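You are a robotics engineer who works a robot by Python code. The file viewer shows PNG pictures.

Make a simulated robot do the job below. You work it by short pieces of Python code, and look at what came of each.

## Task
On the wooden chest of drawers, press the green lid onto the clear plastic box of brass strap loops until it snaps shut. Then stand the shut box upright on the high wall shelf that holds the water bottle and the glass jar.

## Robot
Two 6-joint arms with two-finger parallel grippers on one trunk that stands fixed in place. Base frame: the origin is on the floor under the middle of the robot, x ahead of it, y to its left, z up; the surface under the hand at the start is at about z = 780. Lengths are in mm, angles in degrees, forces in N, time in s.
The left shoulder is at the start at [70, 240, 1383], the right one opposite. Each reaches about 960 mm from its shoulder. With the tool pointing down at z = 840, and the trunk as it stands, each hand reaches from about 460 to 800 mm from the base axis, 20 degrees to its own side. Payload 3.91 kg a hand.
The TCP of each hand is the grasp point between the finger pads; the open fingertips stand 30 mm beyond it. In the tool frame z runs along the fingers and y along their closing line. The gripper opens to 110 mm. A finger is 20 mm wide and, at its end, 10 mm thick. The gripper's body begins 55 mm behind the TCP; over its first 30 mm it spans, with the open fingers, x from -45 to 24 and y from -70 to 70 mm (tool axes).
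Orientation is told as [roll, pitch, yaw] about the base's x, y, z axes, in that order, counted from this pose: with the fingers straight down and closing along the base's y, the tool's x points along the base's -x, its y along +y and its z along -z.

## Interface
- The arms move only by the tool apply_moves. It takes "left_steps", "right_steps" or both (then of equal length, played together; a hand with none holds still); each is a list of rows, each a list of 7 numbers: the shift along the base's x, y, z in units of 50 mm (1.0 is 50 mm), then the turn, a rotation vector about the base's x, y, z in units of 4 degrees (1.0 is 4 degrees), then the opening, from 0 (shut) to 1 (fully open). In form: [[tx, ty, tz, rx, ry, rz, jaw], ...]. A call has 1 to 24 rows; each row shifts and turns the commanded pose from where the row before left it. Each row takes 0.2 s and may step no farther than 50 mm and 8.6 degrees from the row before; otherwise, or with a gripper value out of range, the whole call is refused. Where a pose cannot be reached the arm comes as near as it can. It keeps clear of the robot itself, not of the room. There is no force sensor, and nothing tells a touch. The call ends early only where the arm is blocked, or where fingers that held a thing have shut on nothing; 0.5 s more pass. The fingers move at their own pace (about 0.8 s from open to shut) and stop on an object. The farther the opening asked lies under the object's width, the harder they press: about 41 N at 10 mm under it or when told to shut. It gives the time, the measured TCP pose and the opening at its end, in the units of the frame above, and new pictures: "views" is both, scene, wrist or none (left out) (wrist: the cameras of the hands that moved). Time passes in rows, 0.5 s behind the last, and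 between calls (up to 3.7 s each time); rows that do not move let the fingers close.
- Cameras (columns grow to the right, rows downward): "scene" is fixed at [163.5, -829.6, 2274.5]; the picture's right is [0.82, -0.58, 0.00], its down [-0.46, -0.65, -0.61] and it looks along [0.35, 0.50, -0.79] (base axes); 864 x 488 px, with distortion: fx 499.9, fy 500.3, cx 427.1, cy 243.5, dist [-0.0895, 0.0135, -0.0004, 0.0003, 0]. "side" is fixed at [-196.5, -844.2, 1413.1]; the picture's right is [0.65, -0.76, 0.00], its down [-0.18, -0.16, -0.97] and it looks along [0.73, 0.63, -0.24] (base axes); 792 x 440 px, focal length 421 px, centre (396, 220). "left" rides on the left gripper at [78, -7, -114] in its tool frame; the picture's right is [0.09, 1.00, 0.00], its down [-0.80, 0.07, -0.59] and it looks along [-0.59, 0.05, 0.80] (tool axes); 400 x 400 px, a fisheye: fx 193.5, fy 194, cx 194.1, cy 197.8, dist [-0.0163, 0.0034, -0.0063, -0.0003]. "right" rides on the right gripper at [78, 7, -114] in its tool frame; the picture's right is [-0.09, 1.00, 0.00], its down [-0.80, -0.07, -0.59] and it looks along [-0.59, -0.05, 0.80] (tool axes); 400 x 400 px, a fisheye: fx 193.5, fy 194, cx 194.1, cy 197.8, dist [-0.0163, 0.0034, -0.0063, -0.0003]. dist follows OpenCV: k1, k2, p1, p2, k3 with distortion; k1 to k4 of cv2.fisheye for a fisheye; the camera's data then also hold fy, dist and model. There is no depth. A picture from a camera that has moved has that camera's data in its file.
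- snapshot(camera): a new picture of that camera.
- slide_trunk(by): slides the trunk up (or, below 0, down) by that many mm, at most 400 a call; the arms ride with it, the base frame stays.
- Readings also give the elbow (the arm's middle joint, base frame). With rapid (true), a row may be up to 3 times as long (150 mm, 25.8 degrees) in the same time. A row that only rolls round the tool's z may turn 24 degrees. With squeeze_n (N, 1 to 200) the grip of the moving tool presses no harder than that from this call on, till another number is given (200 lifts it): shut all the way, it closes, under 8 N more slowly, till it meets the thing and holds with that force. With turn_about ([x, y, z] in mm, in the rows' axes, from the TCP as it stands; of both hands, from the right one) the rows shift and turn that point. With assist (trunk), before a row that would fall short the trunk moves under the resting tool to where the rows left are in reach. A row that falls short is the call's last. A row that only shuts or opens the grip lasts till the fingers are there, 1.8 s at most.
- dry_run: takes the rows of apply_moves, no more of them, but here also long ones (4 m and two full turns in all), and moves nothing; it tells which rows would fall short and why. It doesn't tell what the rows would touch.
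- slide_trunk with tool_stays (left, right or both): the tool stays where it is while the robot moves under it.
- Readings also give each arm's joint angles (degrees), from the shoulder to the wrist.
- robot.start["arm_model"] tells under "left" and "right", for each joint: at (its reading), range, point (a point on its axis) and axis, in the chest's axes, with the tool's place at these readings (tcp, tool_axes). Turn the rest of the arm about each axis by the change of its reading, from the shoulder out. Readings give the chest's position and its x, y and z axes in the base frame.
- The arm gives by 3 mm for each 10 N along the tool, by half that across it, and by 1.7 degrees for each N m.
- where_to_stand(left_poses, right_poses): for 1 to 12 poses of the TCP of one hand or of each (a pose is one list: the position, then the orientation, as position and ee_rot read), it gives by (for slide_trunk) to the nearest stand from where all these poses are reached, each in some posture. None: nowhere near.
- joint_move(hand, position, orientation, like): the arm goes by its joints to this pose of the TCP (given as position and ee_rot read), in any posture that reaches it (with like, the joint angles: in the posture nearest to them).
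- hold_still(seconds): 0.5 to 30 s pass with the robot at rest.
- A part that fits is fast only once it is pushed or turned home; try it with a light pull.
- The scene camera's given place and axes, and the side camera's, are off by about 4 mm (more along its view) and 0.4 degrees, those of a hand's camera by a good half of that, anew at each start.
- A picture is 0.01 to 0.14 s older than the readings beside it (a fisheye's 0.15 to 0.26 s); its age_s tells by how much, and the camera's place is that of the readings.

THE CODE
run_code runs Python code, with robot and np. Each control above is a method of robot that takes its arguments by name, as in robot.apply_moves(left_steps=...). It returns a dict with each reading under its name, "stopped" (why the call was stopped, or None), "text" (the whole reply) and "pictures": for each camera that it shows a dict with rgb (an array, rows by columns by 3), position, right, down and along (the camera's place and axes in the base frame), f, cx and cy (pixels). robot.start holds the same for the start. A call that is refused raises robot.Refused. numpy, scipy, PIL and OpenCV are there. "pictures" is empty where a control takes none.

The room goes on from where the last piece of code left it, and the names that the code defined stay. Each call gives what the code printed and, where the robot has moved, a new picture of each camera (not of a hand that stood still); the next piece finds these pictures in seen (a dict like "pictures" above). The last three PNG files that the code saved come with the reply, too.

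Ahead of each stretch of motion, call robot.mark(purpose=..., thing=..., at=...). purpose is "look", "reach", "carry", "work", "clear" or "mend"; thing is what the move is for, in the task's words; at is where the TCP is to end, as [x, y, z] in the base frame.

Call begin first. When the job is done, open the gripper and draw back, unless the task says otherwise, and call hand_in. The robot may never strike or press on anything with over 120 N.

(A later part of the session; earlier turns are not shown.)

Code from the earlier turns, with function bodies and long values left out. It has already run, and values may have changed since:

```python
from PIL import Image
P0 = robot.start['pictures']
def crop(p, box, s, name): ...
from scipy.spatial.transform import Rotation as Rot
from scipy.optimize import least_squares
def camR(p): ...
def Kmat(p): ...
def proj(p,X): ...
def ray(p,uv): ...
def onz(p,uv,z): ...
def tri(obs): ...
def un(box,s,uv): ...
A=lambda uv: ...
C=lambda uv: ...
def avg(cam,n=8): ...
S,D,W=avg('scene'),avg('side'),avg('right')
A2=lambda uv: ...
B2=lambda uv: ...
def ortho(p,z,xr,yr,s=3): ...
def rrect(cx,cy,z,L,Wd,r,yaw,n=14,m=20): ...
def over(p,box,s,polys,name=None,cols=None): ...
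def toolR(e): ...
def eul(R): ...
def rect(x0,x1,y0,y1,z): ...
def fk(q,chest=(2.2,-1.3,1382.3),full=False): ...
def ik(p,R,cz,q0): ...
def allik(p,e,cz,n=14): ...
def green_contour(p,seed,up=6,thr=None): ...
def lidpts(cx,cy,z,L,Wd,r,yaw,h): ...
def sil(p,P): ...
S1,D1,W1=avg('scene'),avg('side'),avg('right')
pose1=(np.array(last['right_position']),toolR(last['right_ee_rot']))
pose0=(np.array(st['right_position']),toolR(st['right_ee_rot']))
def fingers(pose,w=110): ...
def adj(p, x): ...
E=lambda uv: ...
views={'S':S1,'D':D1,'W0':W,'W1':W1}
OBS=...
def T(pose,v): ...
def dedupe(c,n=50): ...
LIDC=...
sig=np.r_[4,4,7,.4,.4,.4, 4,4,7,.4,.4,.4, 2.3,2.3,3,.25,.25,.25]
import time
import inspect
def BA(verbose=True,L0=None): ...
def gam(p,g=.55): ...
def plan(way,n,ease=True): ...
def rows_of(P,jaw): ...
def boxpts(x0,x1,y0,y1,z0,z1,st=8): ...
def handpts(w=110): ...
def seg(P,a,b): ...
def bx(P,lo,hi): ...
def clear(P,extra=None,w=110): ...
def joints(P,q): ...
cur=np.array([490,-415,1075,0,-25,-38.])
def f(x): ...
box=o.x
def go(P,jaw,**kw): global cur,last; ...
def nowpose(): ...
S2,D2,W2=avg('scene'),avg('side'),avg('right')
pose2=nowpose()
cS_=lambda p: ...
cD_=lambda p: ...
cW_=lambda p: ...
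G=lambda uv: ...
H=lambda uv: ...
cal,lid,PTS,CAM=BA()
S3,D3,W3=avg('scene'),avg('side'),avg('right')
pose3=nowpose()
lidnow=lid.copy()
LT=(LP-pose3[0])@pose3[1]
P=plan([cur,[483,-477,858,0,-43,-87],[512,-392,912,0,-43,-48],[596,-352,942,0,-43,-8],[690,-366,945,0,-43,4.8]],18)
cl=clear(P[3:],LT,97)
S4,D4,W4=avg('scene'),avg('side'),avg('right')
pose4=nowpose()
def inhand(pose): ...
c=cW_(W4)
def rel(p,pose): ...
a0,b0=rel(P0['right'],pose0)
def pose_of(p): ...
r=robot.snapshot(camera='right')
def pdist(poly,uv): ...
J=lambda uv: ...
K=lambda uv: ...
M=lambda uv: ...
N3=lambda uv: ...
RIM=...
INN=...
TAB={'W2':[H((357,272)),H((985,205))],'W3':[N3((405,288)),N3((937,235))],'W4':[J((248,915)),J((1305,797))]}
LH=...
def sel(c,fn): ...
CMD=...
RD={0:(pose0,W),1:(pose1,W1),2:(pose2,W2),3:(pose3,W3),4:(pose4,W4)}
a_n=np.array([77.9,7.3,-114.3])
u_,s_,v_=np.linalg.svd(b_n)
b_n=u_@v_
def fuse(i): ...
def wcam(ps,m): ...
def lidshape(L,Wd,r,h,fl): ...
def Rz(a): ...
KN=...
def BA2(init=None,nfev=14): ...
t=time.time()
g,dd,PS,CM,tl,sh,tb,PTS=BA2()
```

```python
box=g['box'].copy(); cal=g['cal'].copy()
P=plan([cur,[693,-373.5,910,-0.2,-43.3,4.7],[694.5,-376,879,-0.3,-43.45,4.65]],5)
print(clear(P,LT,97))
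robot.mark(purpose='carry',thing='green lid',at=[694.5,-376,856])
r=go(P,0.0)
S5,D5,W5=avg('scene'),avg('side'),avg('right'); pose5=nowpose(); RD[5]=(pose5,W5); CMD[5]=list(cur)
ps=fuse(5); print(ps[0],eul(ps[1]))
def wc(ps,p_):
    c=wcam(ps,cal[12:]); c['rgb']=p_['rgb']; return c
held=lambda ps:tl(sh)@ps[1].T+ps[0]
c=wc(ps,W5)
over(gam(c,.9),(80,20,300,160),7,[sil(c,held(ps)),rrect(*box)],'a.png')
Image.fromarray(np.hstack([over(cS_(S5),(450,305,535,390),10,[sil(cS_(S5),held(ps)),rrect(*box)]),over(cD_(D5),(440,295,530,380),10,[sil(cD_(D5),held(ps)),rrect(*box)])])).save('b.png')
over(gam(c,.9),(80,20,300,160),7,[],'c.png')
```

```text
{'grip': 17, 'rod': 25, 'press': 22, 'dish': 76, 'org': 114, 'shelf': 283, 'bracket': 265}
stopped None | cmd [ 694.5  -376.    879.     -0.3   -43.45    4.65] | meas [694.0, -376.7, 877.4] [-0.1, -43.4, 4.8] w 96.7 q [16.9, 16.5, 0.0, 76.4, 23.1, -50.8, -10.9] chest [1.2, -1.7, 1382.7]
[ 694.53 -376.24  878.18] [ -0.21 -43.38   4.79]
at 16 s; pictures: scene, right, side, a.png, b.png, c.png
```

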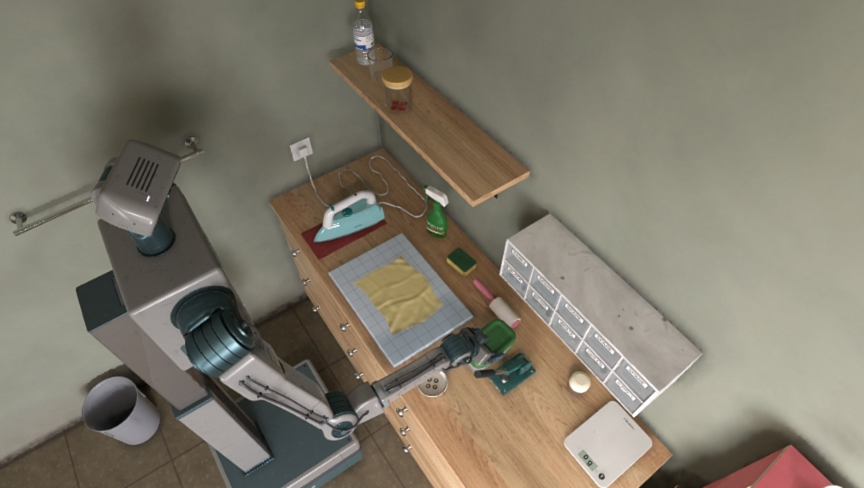

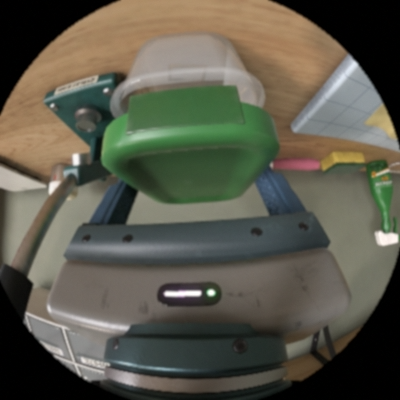

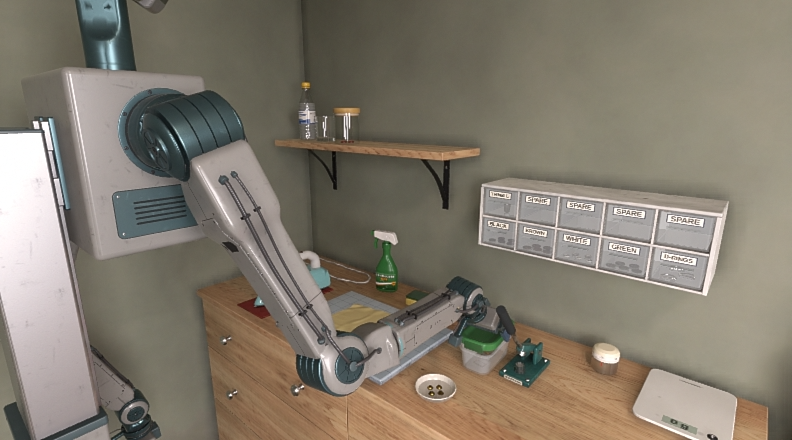

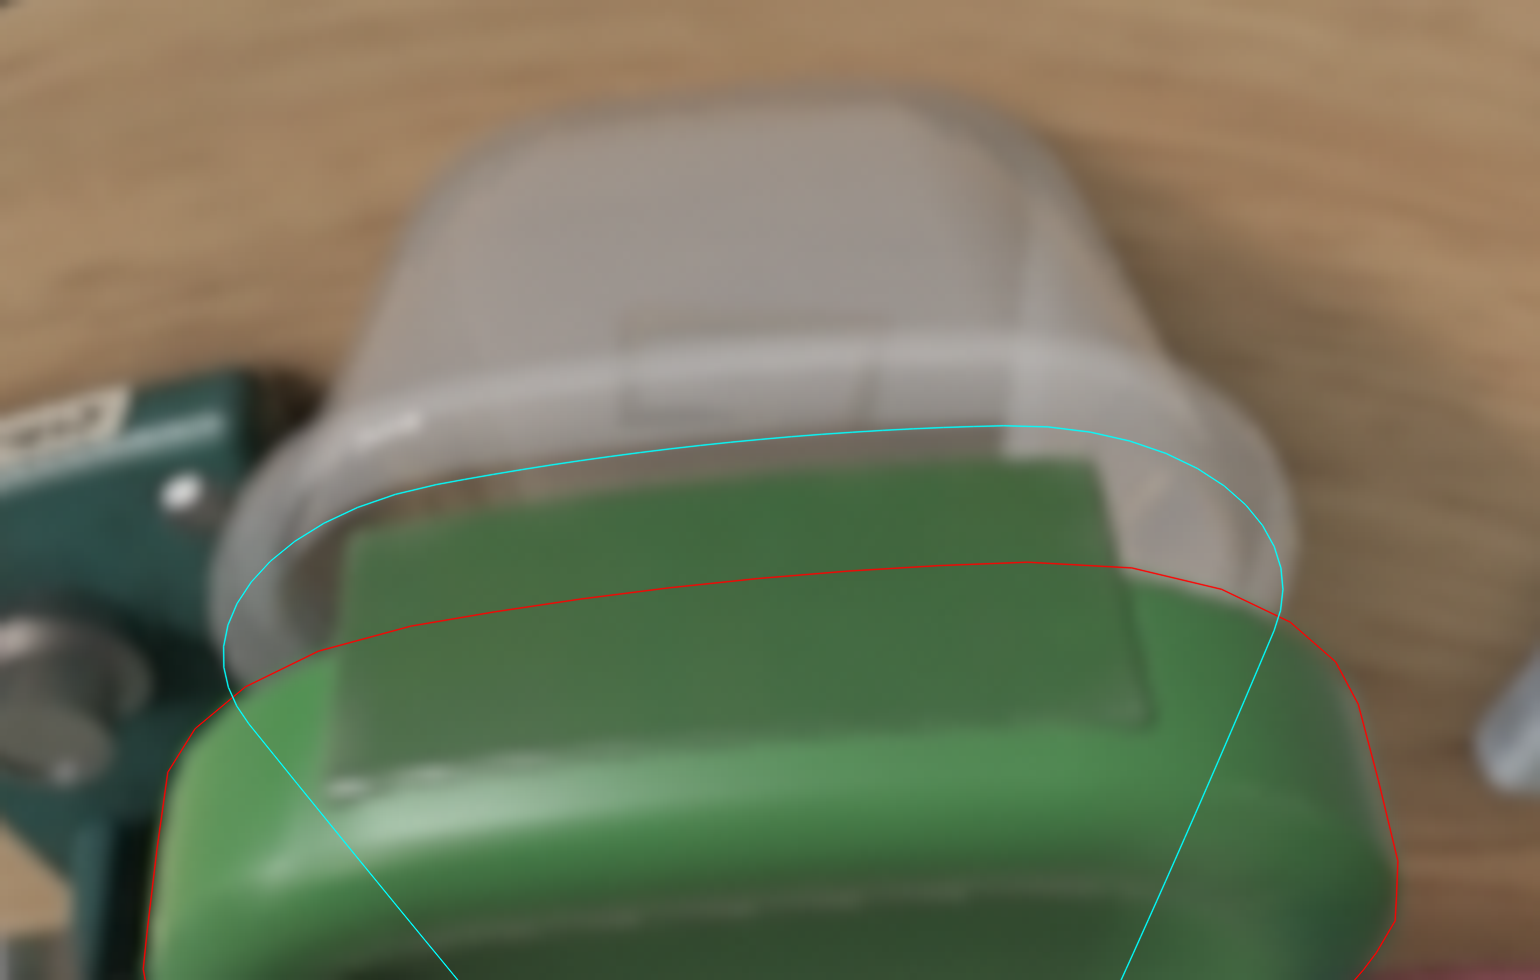

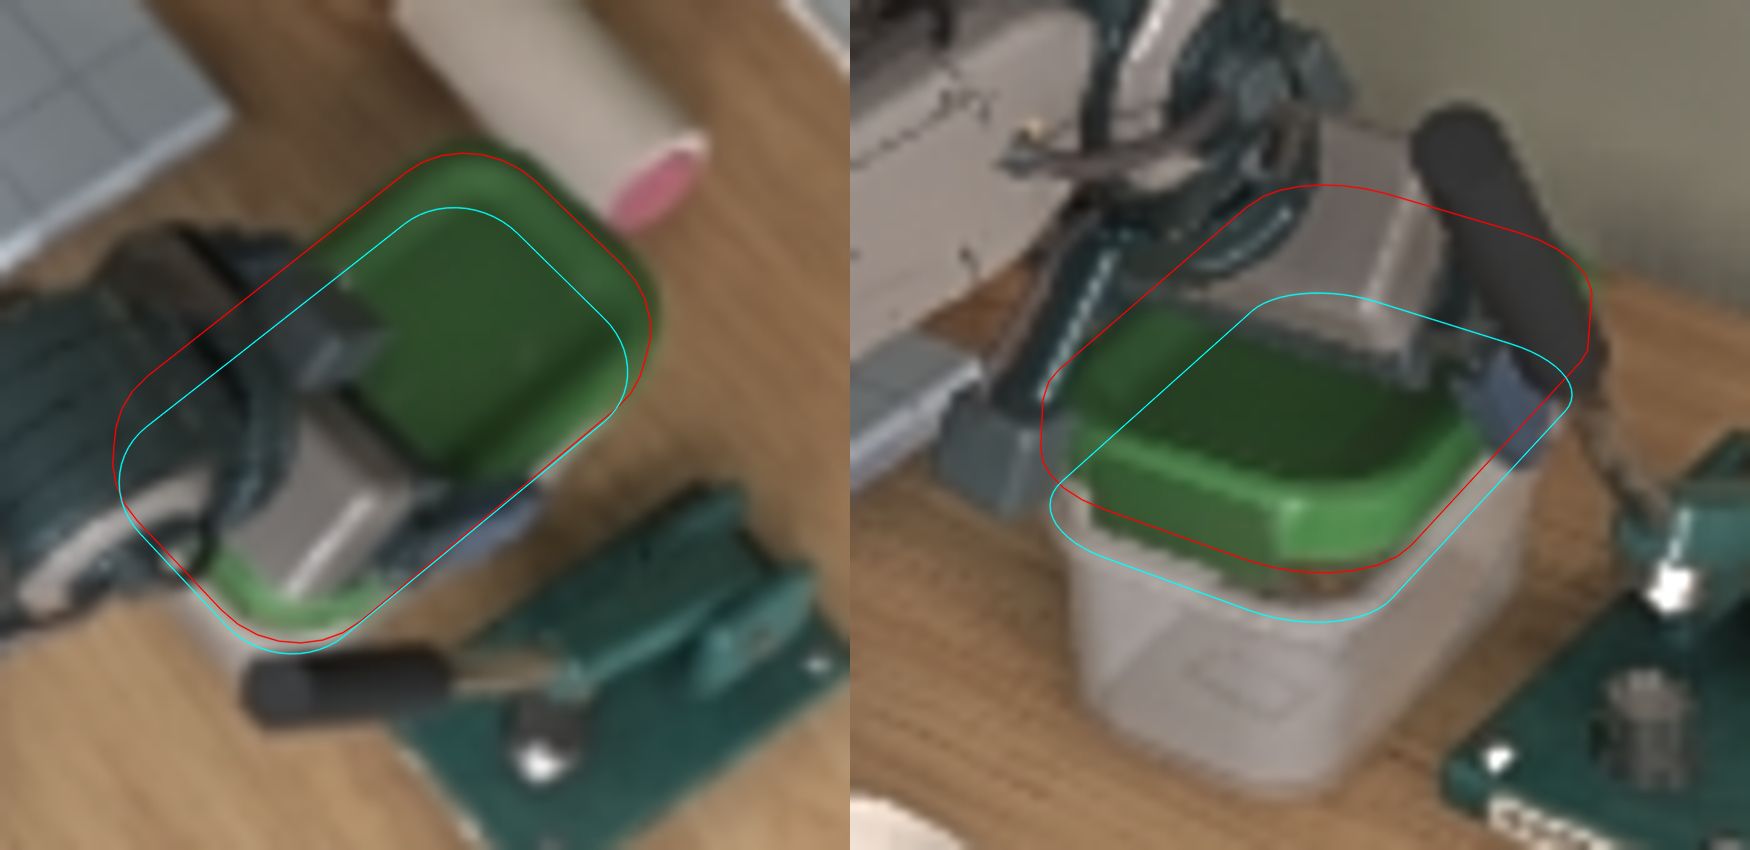

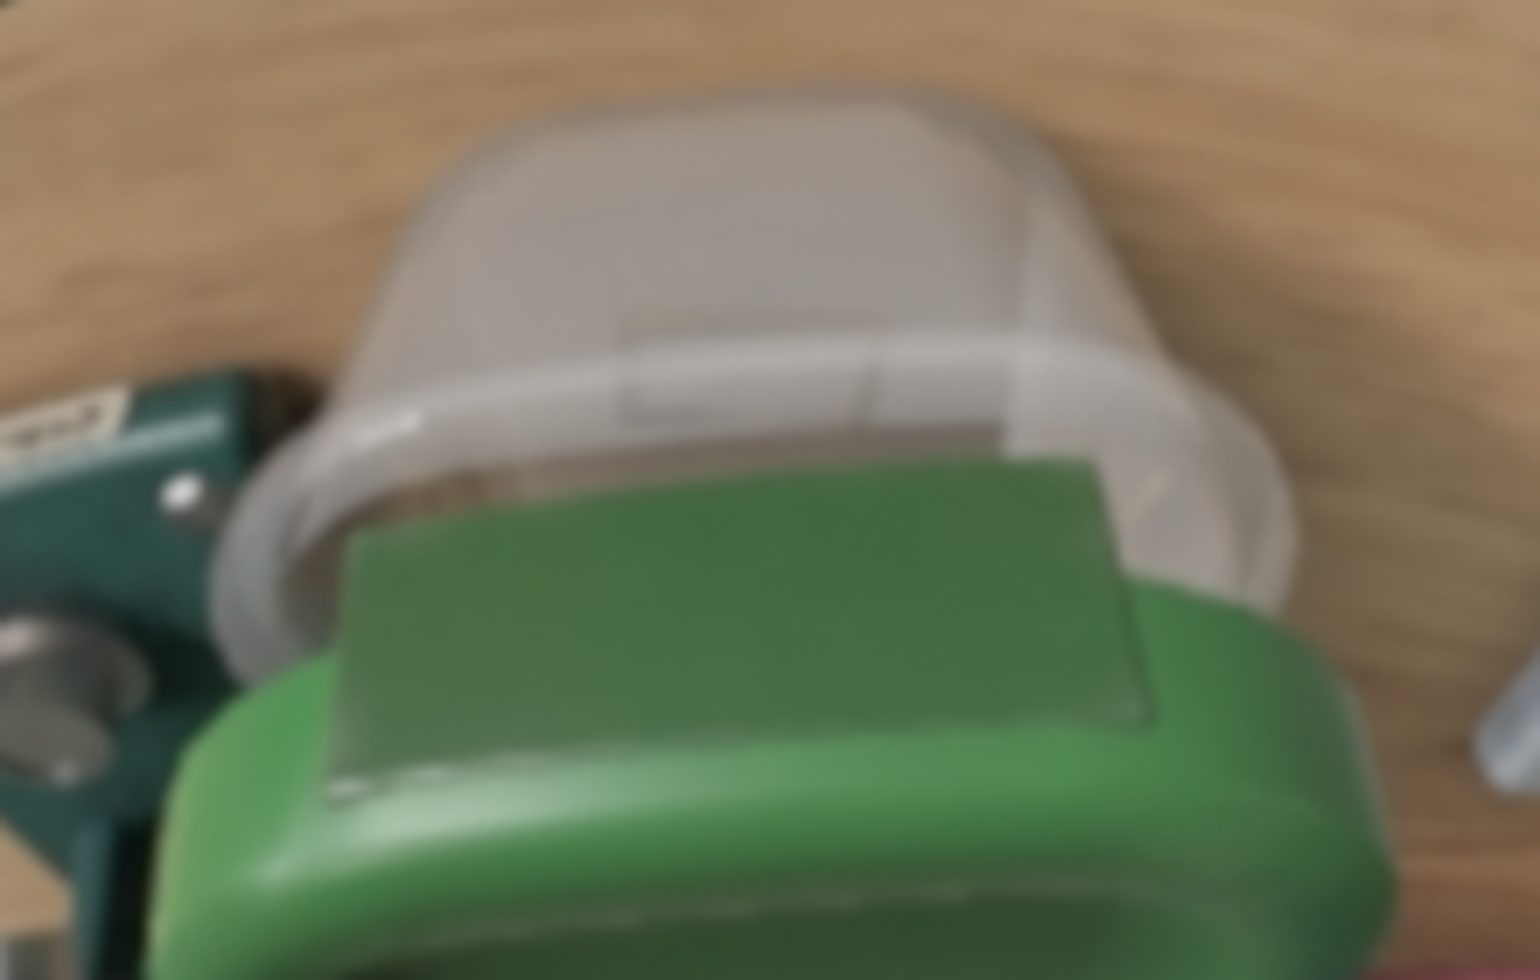

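```python
print(np.abs(seen['right']['rgb'].astype(float)-W5['rgb'])[20:120,100:300].mean(), seen['right']['position'],W5['position'])
Q=lambda uv:un((80,20),7,uv)
RIM['W5']=[Q(u) for u in [(228,678),(212,630),(209,580),(225,520),(265,462),(325,415),(430,380),(600,345),(780,326),(950,320),(1060,325),(1160,355),(1235,402),(1285,470),(1299,540),(1287,600)]]
INN['W5']=[Q(u) for u in [(310,650),(284,612),(284,570),(320,525),(380,490),(460,470),(600,450),(760,433),(900,425),(990,424)]]
OBS['sNL']['W5']=Q((195,503)); OBS['loop1a']['W5']=Q((875,322)); OBS['loop1b']['W5']=Q((625,322))
LH['W5']=np.array([Q(u) for u in [(320,657),(245,690),(190,738),(165,795),(150,900),(1140,574),(1220,594),(1290,628),(1340,675),(1372,760),(1394,870),(1385,930)]])
TAB['W5']=[Q((349,538)),Q((1096,458))]
LH['S5']=np.array([un((450,305),10,u) for u in [(330,240),(400,175),(445,143),(490,140),(540,170),(600,228),(648,275),(661,320),(645,380),(600,420),(560,452),(370,603),(320,625),(270,620),(235,594)]])
LH['D5']=np.array([un((440,295),10,(u[0]-850,u[1])) for u in [(1578,250),(1595,275),(1460,478),(1420,522),(1380,552),(1320,559)]])
src=inspect.getsource(BA2) if False else None
def relfit(S_,D_,W_,i,rim,inn,lhW,tab,lhS,lhD,extra=()):
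    F=fuse(i); cs,cd=cS_(S_),cD_(D_)
    lo=box.copy(); lo[2]-=g['bt'][0]; Pb=np.vstack([rrect(*box),rrect(*lo)]); ib=rrect(*(box-np.array([0,0,0,2,2,1,0])*g['bt'][1]))
    def f(x,use):
        ps=(F[0]+x[:3],Rot.from_rotvec(np.radians(x[3:])).as_matrix()@F[1]); c=wcam(ps,cal[12:]); r=[x/[4,4,4,.3,.3,.3]]
        if 'W' in use:
            r+=[pdist(proj(c,sil(c,Pb)),np.array(rim))/.8,pdist(proj(c,ib),np.array(inn))/.8]
            for n,uv in extra: r.append((proj(c,PTS[n])[0]-uv)/.7)
        if 'S' in use: r+=[pdist(proj(cs,sil(cs,held(ps))),lhS)/.5,pdist(proj(cd,sil(cd,held(ps))),lhD)/.5]
        return np.concatenate(r)
    for use in ('W','S','WS'):
        o=least_squares(f,np.zeros(6),args=(use,)); print(i,use,o.x,np.std(o.fun).round(2),np.sqrt(np.diag(np.linalg.inv(o.jac.T@o.jac))))
for i,(S_,D_,W_) in ((4,(S4,D4,W4)),(5,(S5,D5,W5))):
    k='W%d'%i; relfit(S_,D_,W_,i,RIM[k],INN[k],LH[k],TAB[k],LH['S%d'%i],LH['D%d'%i],[(n,o[k]) for n,o in OBS.items() if k in o])
```

```text
9.192147916666666 [ 559.8 -379.6  907.7] [ 559.8 -379.6  907.7]
4 W [-1.52  0.02  0.58  0.06  0.04 -0.14] 0.56 [0.47 0.48 0.55 0.21 0.21 0.21]
4 S [ 3.56  0.08 -0.95 -0.07  0.17  0.13] 0.62 [0.85 0.62 0.95 0.29 0.26 0.26]
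4 WS [-0.18 -0.54  0.44  0.28  0.57 -0.17] 0.96 [0.4  0.35 0.47 0.17 0.19 0.19]
5 W [ 4.9  -0.22  2.32  0.01 -0.33  0.07] 1.05 [0.32 0.26 0.38 0.21 0.23 0.25]
5 S [ 4.83  1.1   1.14 -0.04  0.07 -0.16] 0.63 [0.93 0.64 1.13 0.3  0.27 0.27]
5 WS [ 4.83 -0.    2.3  -0.09 -0.2   0.15] 0.99 [0.29 0.22 0.35 0.2  0.21 0.22]
at 16 s; pictures: none, as the robot has not moved
```

```python
W5old=W5
S5,D5,W5=avg('scene'),avg('side'),avg('right'); print(W5['position'],W5['age_s'],W5old['age_s'],np.abs(seen['right']['rgb'].astype(float)-W5['rgb'])[20:120,100:300].mean())
RD[5]=(pose5,W5); ps=fuse(5); c=wc(ps,W5)
lo=box.copy(); lo[2]-=g['bt'][0]; ib=box-np.array([0,0,0,2,2,1,0])*g['bt'][1]
over(gam(c,.9),(80,20,300,160),7,[sil(c,held(ps)),rrect(*lo),rrect(*ib)],'a.png')
Image.fromarray(np.hstack([over(cS_(S5),(450,305,535,390),10,[sil(cS_(S5),held(ps))]),over(cD_(D5),(440,295,530,380),10,[sil(cD_(D5),held(ps))])])).save('b.png')
over(gam(c,.9),(80,20,300,160),7,[],'c.png')
```

```text
[ 559.8 -379.6  907.7] 0.236 0.236 7.057558333333334
at 16 s; pictures: a.png, b.png, c.png
```

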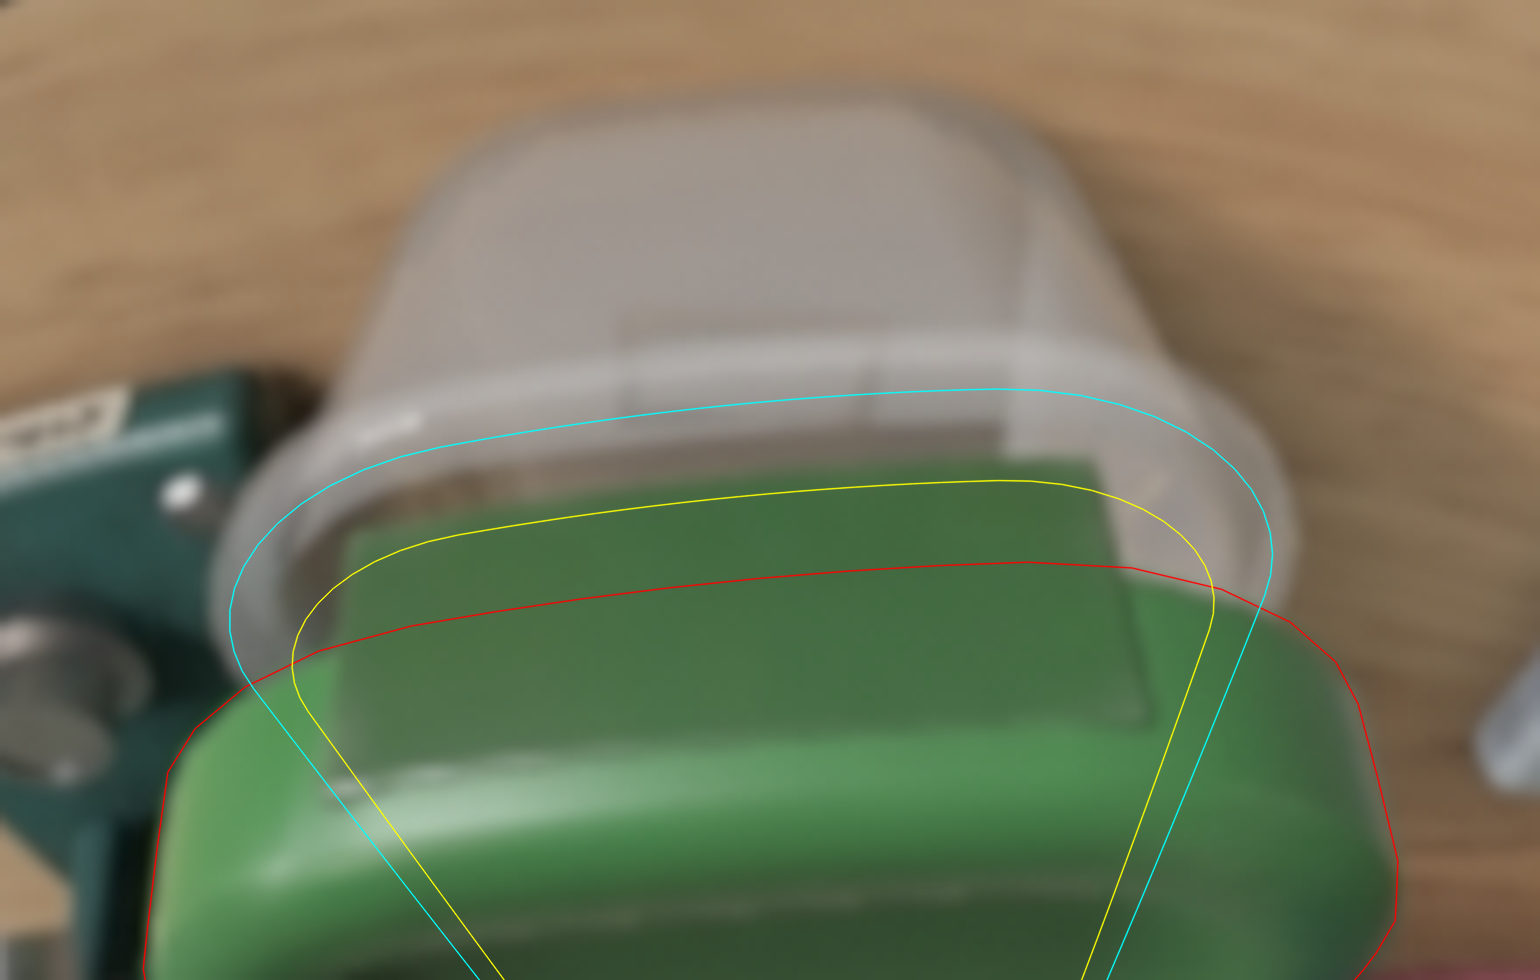

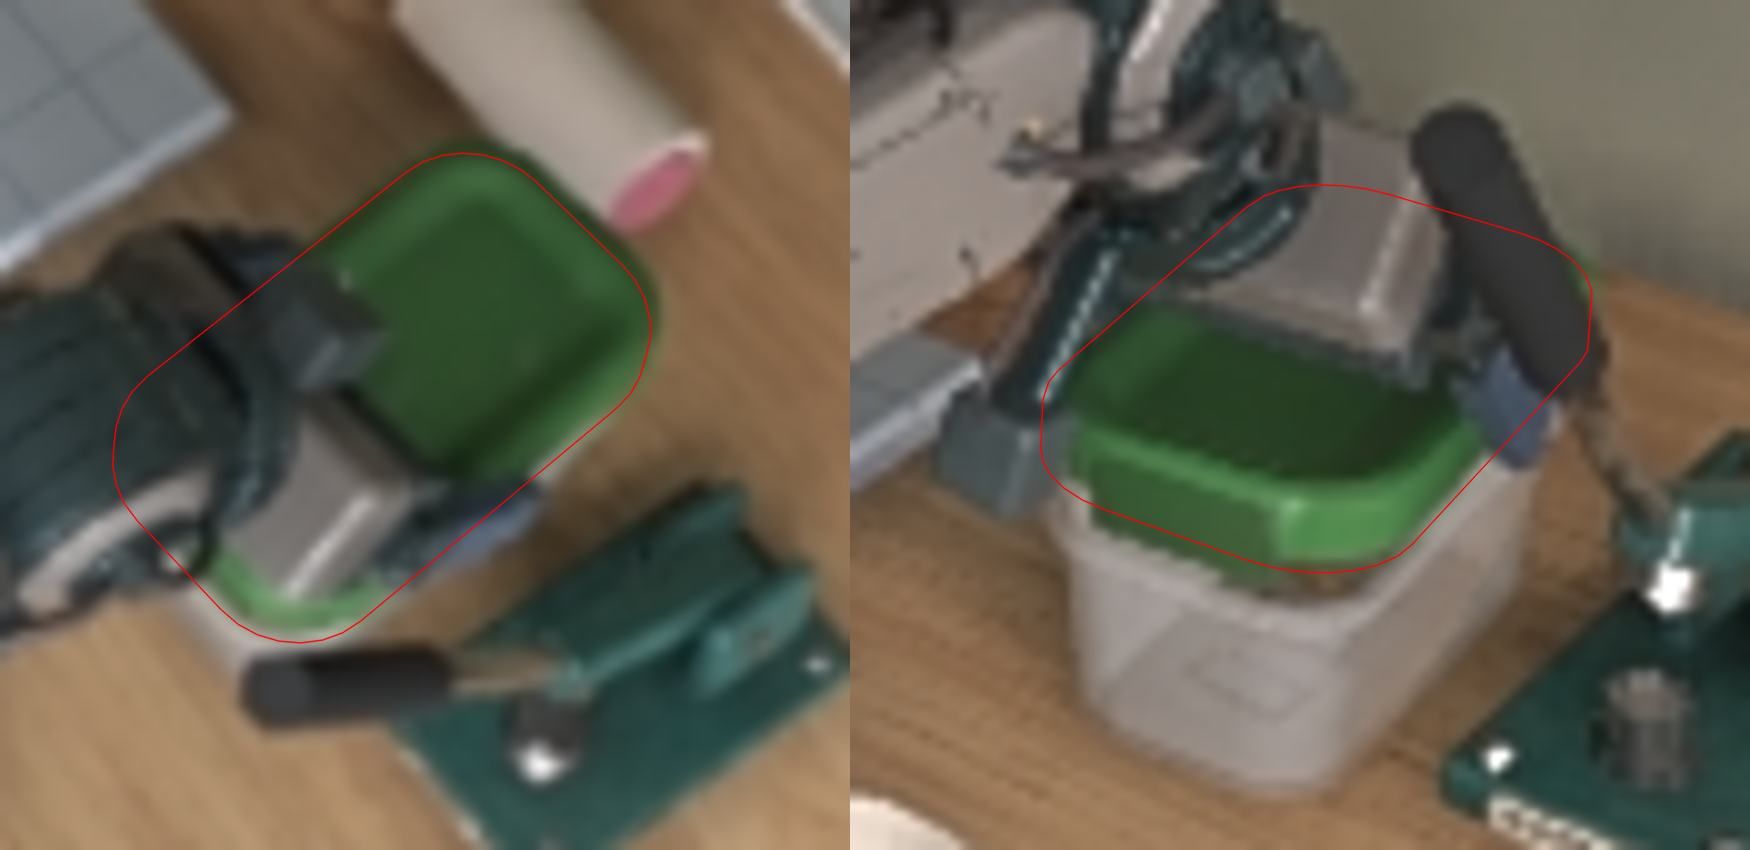

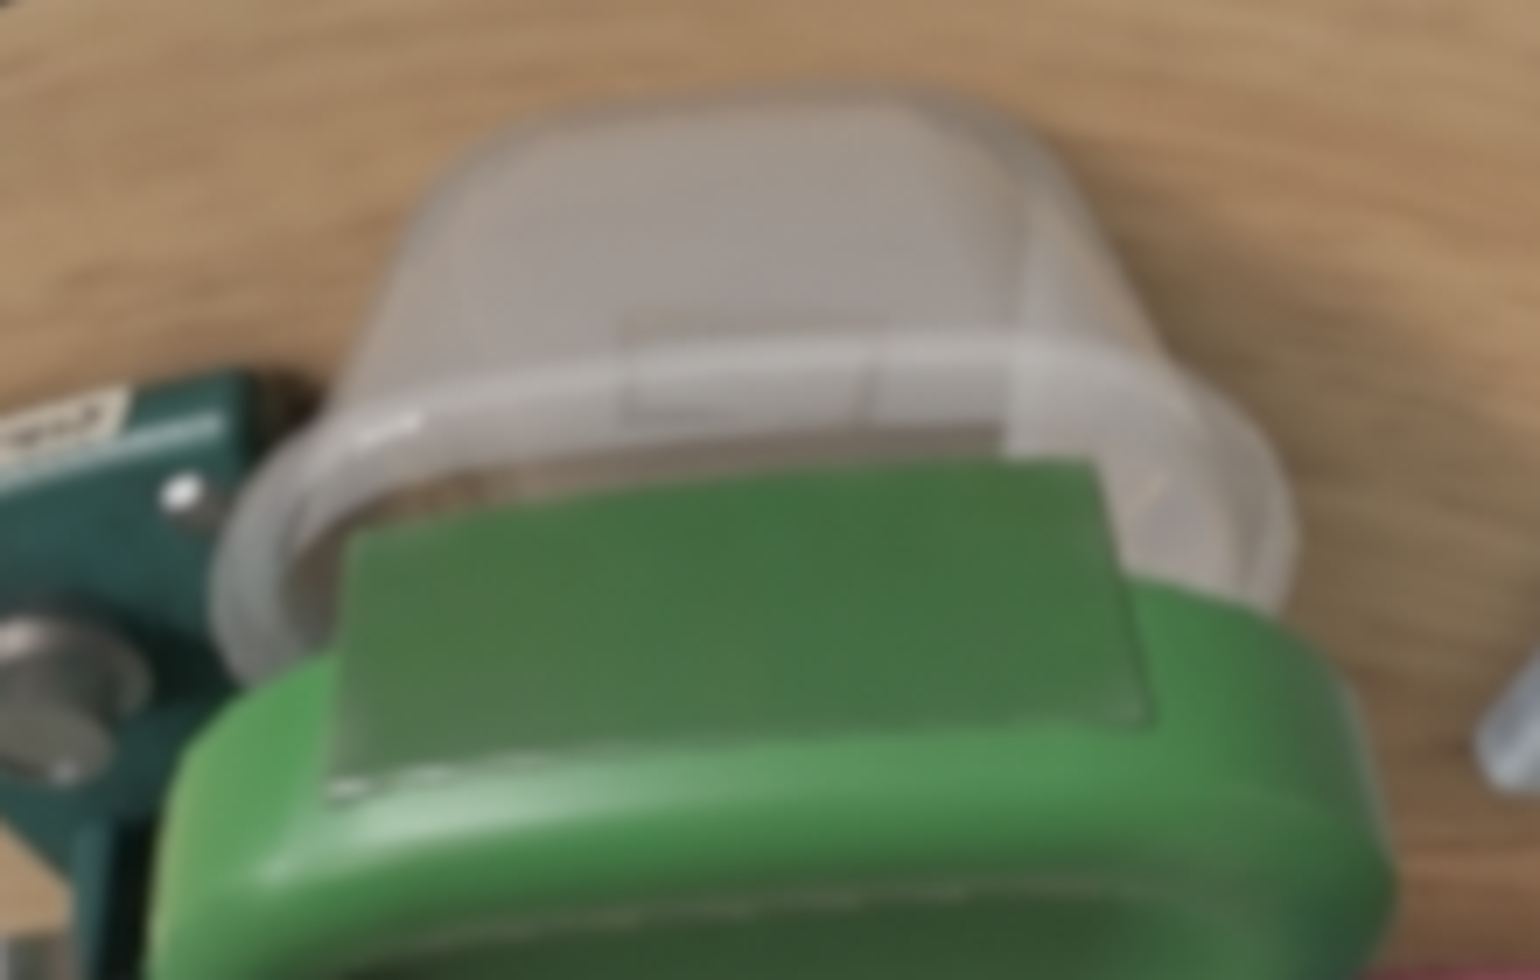

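```python
def BA3(sp=2.,sr=.2,sf=.01,nfev=16,sw=1.):
    F={i:fuse(i) for i in RD}; names=list(OBS)
    blocks={'cal':cal,'dp':np.zeros(6*len(RD)),'lt':g['lt'],'ls':g['ls'],'tab':[85,25,-9],'lh':g['lh'],'box':box,'bt':g['bt'],'b':[0,0,0],'f':[0,0,0],'X':np.concatenate([PTS[n] for n in names])}
    sl={};i0=0
    for k,v in blocks.items(): sl[k]=slice(i0,i0+len(v)); i0+=len(v)
    x0=np.concatenate([np.array(v,float) for v in blocks.values()]); sg=sig.copy(); sg[12:]*=sw
    def sc(c,e): c=dict(c); c['fy']=c.get('fy',c['f'])*(1+e/100); c['f']=c['f']*(1+e/100); return c
    def f(x,det=False):
        g={k:x[s] for k,s in sl.items()}; dp=g['dp'].reshape(-1,6)
        ps={i:(F[i][0]+dp[j,:3],Rot.from_rotvec(np.radians(dp[j,3:])).as_matrix()@F[i][1]) for j,i in enumerate(RD)}
        c={'S':sc(adj(S1,g['cal'][:6]),g['f'][0]),'D':sc(adj(D1,g['cal'][6:12]),g['f'][1])}; c.update({'W%d'%i:sc(wcam(ps[i],g['cal'][12:]),g['f'][2]) for i in RD})
        r=[g['cal']/sg,(dp/[sp,sp,sp,sr,sr,sr]).ravel(),g['b']/.3,g['f']/(100*sf),[(g['bt'][0]-3)/1,(g['ls'][1]-98)/1.]]; d={}; X=g['X'].reshape(-1,3)
        for n,P in zip(names,X):
            for k,uv in OBS[n].items():
                e=proj(c[k],P)[0]-uv; r.append(e/(.35 if k in 'SD' else .6)); d[n,k]=e
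        for j,(k,i,v,uv,s) in enumerate(KN):
            e=proj(c[k],T(ps[i],v))[0]-uv; r.append(e/s); d[j,k]=e
        sh=lidshape(*g['ls']); tb=np.array([[-g['tab'][0],-g['tab'][1],g['tab'][2]],[-g['tab'][0],g['tab'][1],g['tab'][2]]])
        bb=lambda k:g['b']['SDW'.index(k[0])]
        ontab=lambda Q:Q@Rz(g['lt'][3]).T+g['lt'][:3]
        tl=lambda Q:(Q@Rz(g['lh'][2]).T+[g['lh'][0],g['lh'][1],g['lt'][2]]-ps[3][0])@ps[3][1]
        held=lambda Q,i:tl(Q)@ps[i][1].T+ps[i][0]
        o_=tl(np.array([[0,0,0.],[100,0,0]])); r.append([o_[0,1]/.4,(o_[1,1]-o_[0,1])/.4,(g['lt'][2]+g['tab'][2]-X[0,2])/.5,(g['lh'][1]-g['lt'][1])/.5])
        for k,cc in LIDC.items():
            e=pdist(proj(c[k],sil(c[k],ontab(sh))),cc)-bb(k); r.append(e/1.); d['lid',k]=np.array([e.mean(),e.std()])
        for k,cc in LH.items():
            cam=c[k if k[0]=='W' else k[0]]; e=pdist(proj(cam,sil(cam,held(sh,int(k[1])))),cc)-bb(k); r.append(e/(.8 if k[0]=='W' else .6)); d['lidh',k]=np.array([e.mean(),e.std()])
        for k,cc in TAB.items():
            e=(proj(c[k],ontab(tb) if k=='W2' else held(tb,int(k[1])))-cc).ravel(); r.append(e/.8); d['tab',k]=e
        B_=g['box']; lo=B_.copy(); lo[2]-=g['bt'][0]; Pb=np.vstack([rrect(*B_,8,4),rrect(*lo,8,4)]); inn=B_-np.array([0,0,0,2,2,1,0])*g['bt'][1]
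        for k,cc in RIM.items():
            e=pdist(proj(c[k],sil(c[k],Pb)),np.array(cc))-bb(k); r.append(e/(.6 if k in 'SD' else .9)); d['rim',k]=np.array([e.mean(),e.std()])
        for k,cc in INN.items():
            e=pdist(proj(c[k],rrect(*inn)),np.array(cc)); r.append(e/(.7 if k in 'SD' else 1.)); d['inn',k]=np.array([e.mean(),e.std()])
        if det: return g,d,ps,c,tl,sh,tb,dict(zip(names,X))
        return np.concatenate(r)
    o=least_squares(f,x0,loss='soft_l1',f_scale=1.5,max_nfev=nfev,x_scale='jac'); sd=np.sqrt(np.diag(np.linalg.pinv(o.jac.T@o.jac)))
    out=f(o.x,True); print('cost',o.cost)
    for k in blocks:
        if k=='dp': print(out[0][k].reshape(-1,6))
        elif k!='X': print(k,out[0][k])
    print({k:v.round(1).tolist() for k,v in out[1].items() if np.abs(v).max()>.55})
    ps=out[2][max(RD)]; L=out[4](np.array([[0,0,0.],[100,0,0],[0,100,0]]))@ps[1].T+ps[0]
    print('lid minus box',L[0]-out[0]['box'][:3],'yaw',np.degrees(np.arctan2(*(L[1]-L[0])[[1,0]]))-out[0]['box'][6],'slope per100',(L[1]-L[0])[2],(L[2]-L[0])[2])
    for k in ('knot','shFR','shBR','shFL','orgFL','htip','loop1a'): print(k,out[7][k],end='; ')
    return out
t=time.time(); out=BA3(nfev=12); print(time.time()-t)
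```

```text
cost 79.42093513691226
cal [-0.26  0.18  1.05  0.29  0.16  0.01 -1.04 -3.5  -1.1   0.32  0.1   0.17 -0.7   0.14  0.66  0.24  0.01 -0.06]
[[-1.08  0.43 -0.03 -0.03 -0.17  0.  ]
 [ 1.59 -0.22 -1.27 -0.17 -0.11  0.02]
 [-0.24  0.47  0.94 -0.08  0.03  0.02]
 [ 0.03 -0.77 -0.58  0.08 -0.05 -0.  ]
 [-1.8   0.06 -0.57  0.24  0.29 -0.12]
 [ 3.26  0.32  1.31 -0.03  0.01  0.02]]
lt [ 480.49 -499.02  789.96  -90.26]
ls [169.49  97.67  29.25  17.17   3.99]
tab [ 81.87  25.64 -11.7 ]
lh [ 482.28 -498.95  -90.4 ]
box [ 708.   -374.98  839.69  163.69   91.15   25.98    4.  ]
bt [4.21 6.23]
b [-0.14 -0.21 -0.26]
f [-0.25  0.09 -0.93]
{('ey-', 'W0'): [0.6, 0.1], (4, 'S'): [0.6, -0.9], ('lid', 'W2'): [-0.1, 0.7], ('lidh', 'S4'): [0.0, 0.7], ('lidh', 'D4'): [-0.1, 0.6], ('tab', 'W3'): [-1.1, -0.6, -1.2, -1.1], ('tab', 'W4'): [0.1, 0.6, 0.8, 1.3], ('rim', 'W1'): [1.1, 0.5], ('inn', 'W4'): [0.2, 0.6], ('inn', 'W5'): [-0.3, 0.9]}
lid minus box [ 5.6   0.26 17.34] yaw 0.5327746720813846 slope per100 0.4998430986953508 -0.1607619399781015
knot [ 564.66 -274.95  778.45]; shFR [ 761.39 -181.39 1309.52]; shBR [ 957.02 -183.86 1310.87]; shFL [ 763.49  618.12 1307.73]; orgFL [ 796.17 -288.32 1229.65]; htip [ 573.45 -473.8  1006.48]; loop1a [ 669.76 -362.37  783.75]; 32.93587255477905
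at 16 s; pictures: none, as the robot has not moved
```

```python
g,dd,PS,CM,tl,sh,tb,PTS=out; cal=g['cal'].copy(); box=g['box'].copy()
def sc(c,e): c=dict(c); c['fy']=c.get('fy',c['f'])*(1+e/100); c['f']=c['f']*(1+e/100); return c
cS_=lambda p:sc(adj(p,cal[:6]),g['f'][0]); cD_=lambda p:sc(adj(p,cal[6:12]),g['f'][1])
def wc(ps,p_=None):
    c=sc(wcam(ps,cal[12:]),g['f'][2])
    if p_ is not None: c['rgb']=p_['rgb']
    return c
lo=box.copy(); lo[2]-=g['bt'][0]; ib=box-np.array([0,0,0,2,2,1,0])*g['bt'][1]
P=plan([cur,[689.3,-376.3,873.5,-0.25,-43.25,4.25]],2)
robot.mark(purpose='carry',thing='green lid',at=[689.3,-376.3,856])
r=go(P,0.0)
def look(i,off=(0,0,0),ov=True):
    S_,D_,W_=avg('scene'),avg('side'),avg('right'); RD[i]=(nowpose(),W_); CMD[i]=list(cur); IM[i]=(S_,D_,W_)
    ps=fuse(i); ps=(ps[0]+off,ps[1]); c=wc(ps,W_)
    over(gam(c,.9),(80,20,300,160),7,[rrect(*lo)] if ov else [],'a.png')
    Image.fromarray(np.hstack([over(cS_(S_),(450,305,535,390),10,[sil(cS_(S_),held(ps))] if ov else []),over(cD_(D_),(440,295,530,380),10,[sil(cD_(D_),held(ps))] if ov else [])])).save('b.png')
IM={}
look(6,g['dp'].reshape(-1,6)[5,:3])
```

```text
stopped None | cmd [ 689.3  -376.3   873.5    -0.25  -43.25    4.25] | meas [689.8, -377.4, 873.4] [-0.2, -43.4, 4.2] w 96.7 q [16.2, 16.5, 0.0, 76.7, 22.6, -50.5, -10.1] chest [1.1, -1.1, 1383.5]
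at 17 s; pictures: scene, right, side, a.png, b.png
```

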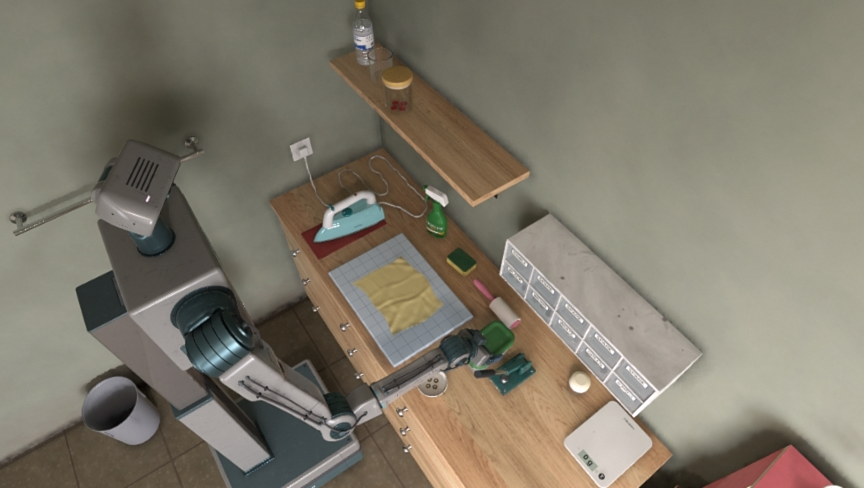

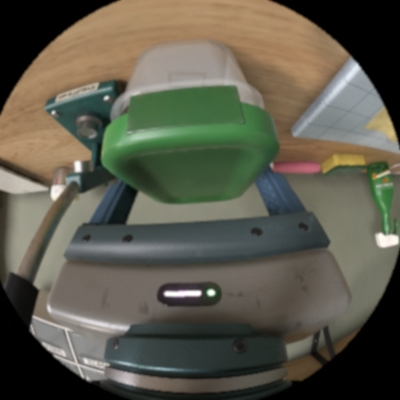

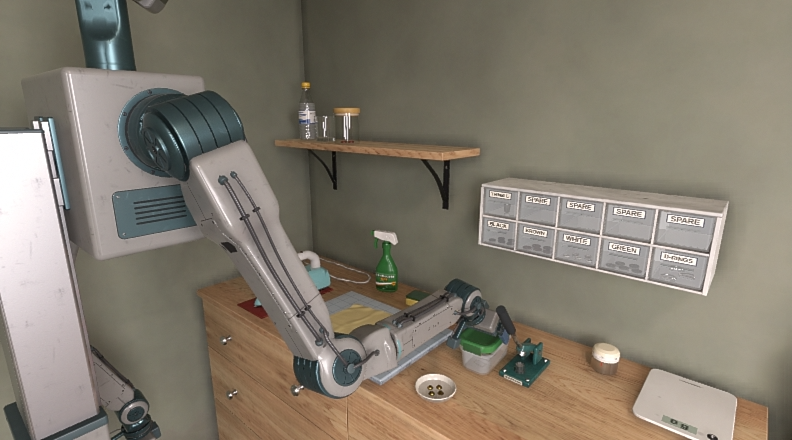

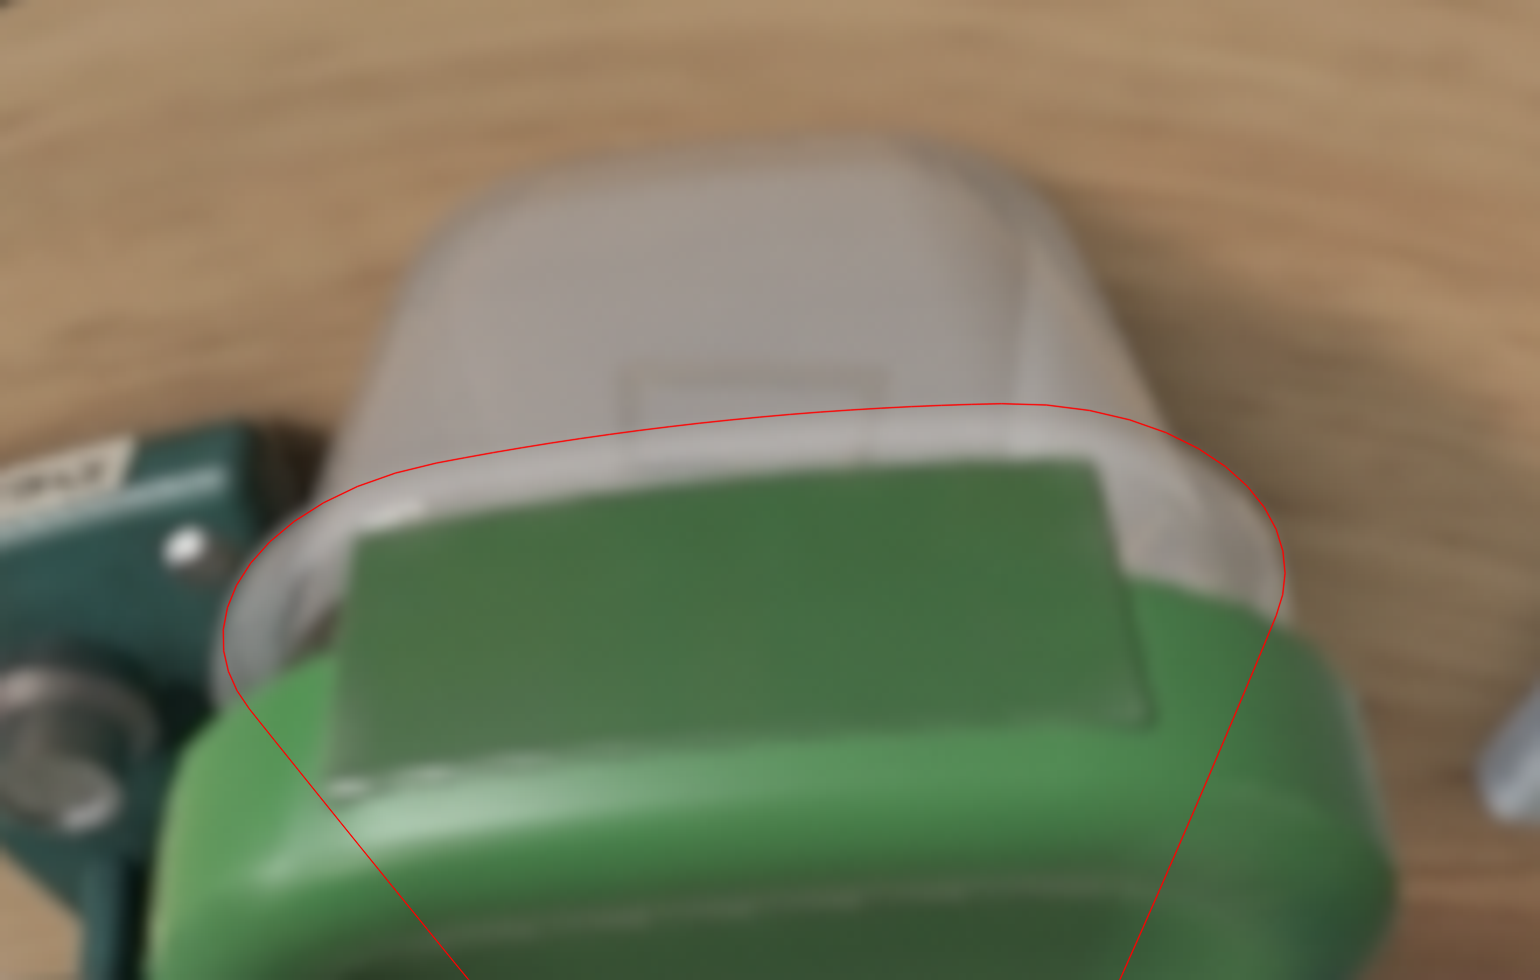

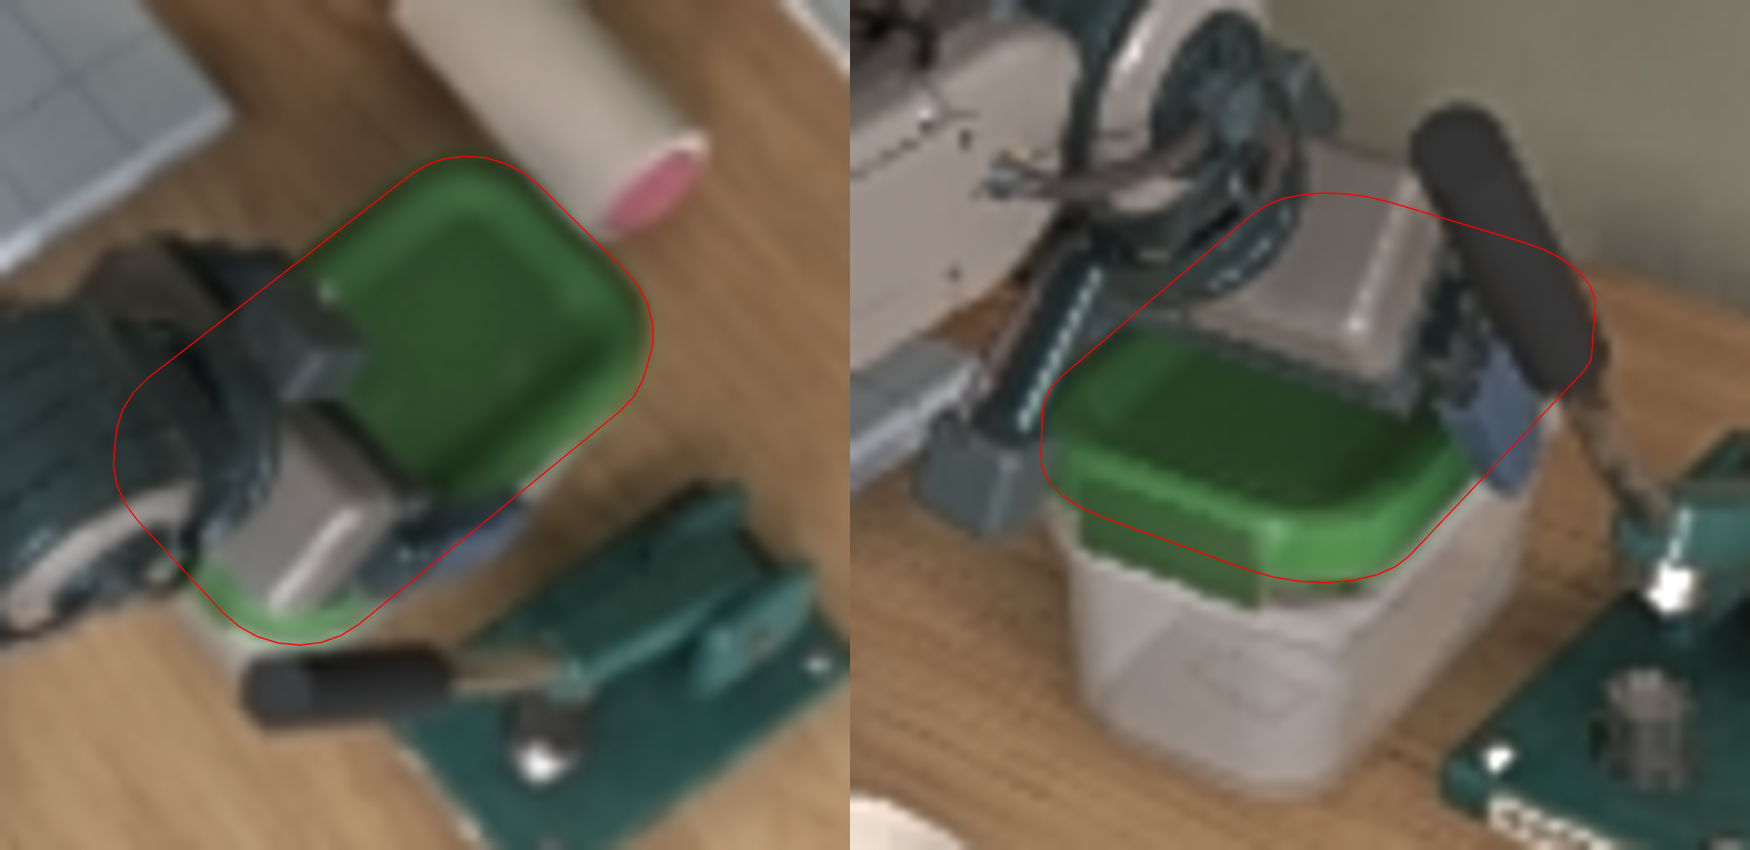

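```python
ps=fuse(6); ps=(ps[0]+g['dp'].reshape(-1,6)[5,:3],ps[1]); print('lid-box',tl(np.zeros((1,3)))[0]@ps[1].T+ps[0]-box[:3])
P=plan([cur,[689.2,-376.2,854,-0.25,-43.25,4.25]],4)
robot.mark(purpose='carry',thing='green lid',at=[689.2,-376.2,854])
r=go(P,0.0)
look(7,g['dp'].reshape(-1,6)[5,:3]); print(fuse(7)[0],RD[7][1]['position']-fuse(7)[1]@a_n)
```

```text
lid-box [ 1.19 -0.22 12.78]
stopped None | cmd [ 689.2  -376.2   854.     -0.25  -43.25    4.25] | meas [690.9, -377.0, 868.6] [-0.8, -43.7, 4.7] w 97.3 q [16.6, 16.1, 0.0, 74.7, 22.5, -48.8, -11.1] chest [-0.9, 2.3, 1383.6]
[ 690.79 -376.6   863.75] [ 692.28 -376.6   868.66]
at 18 s; pictures: scene, right, side, a.png, b.png
```

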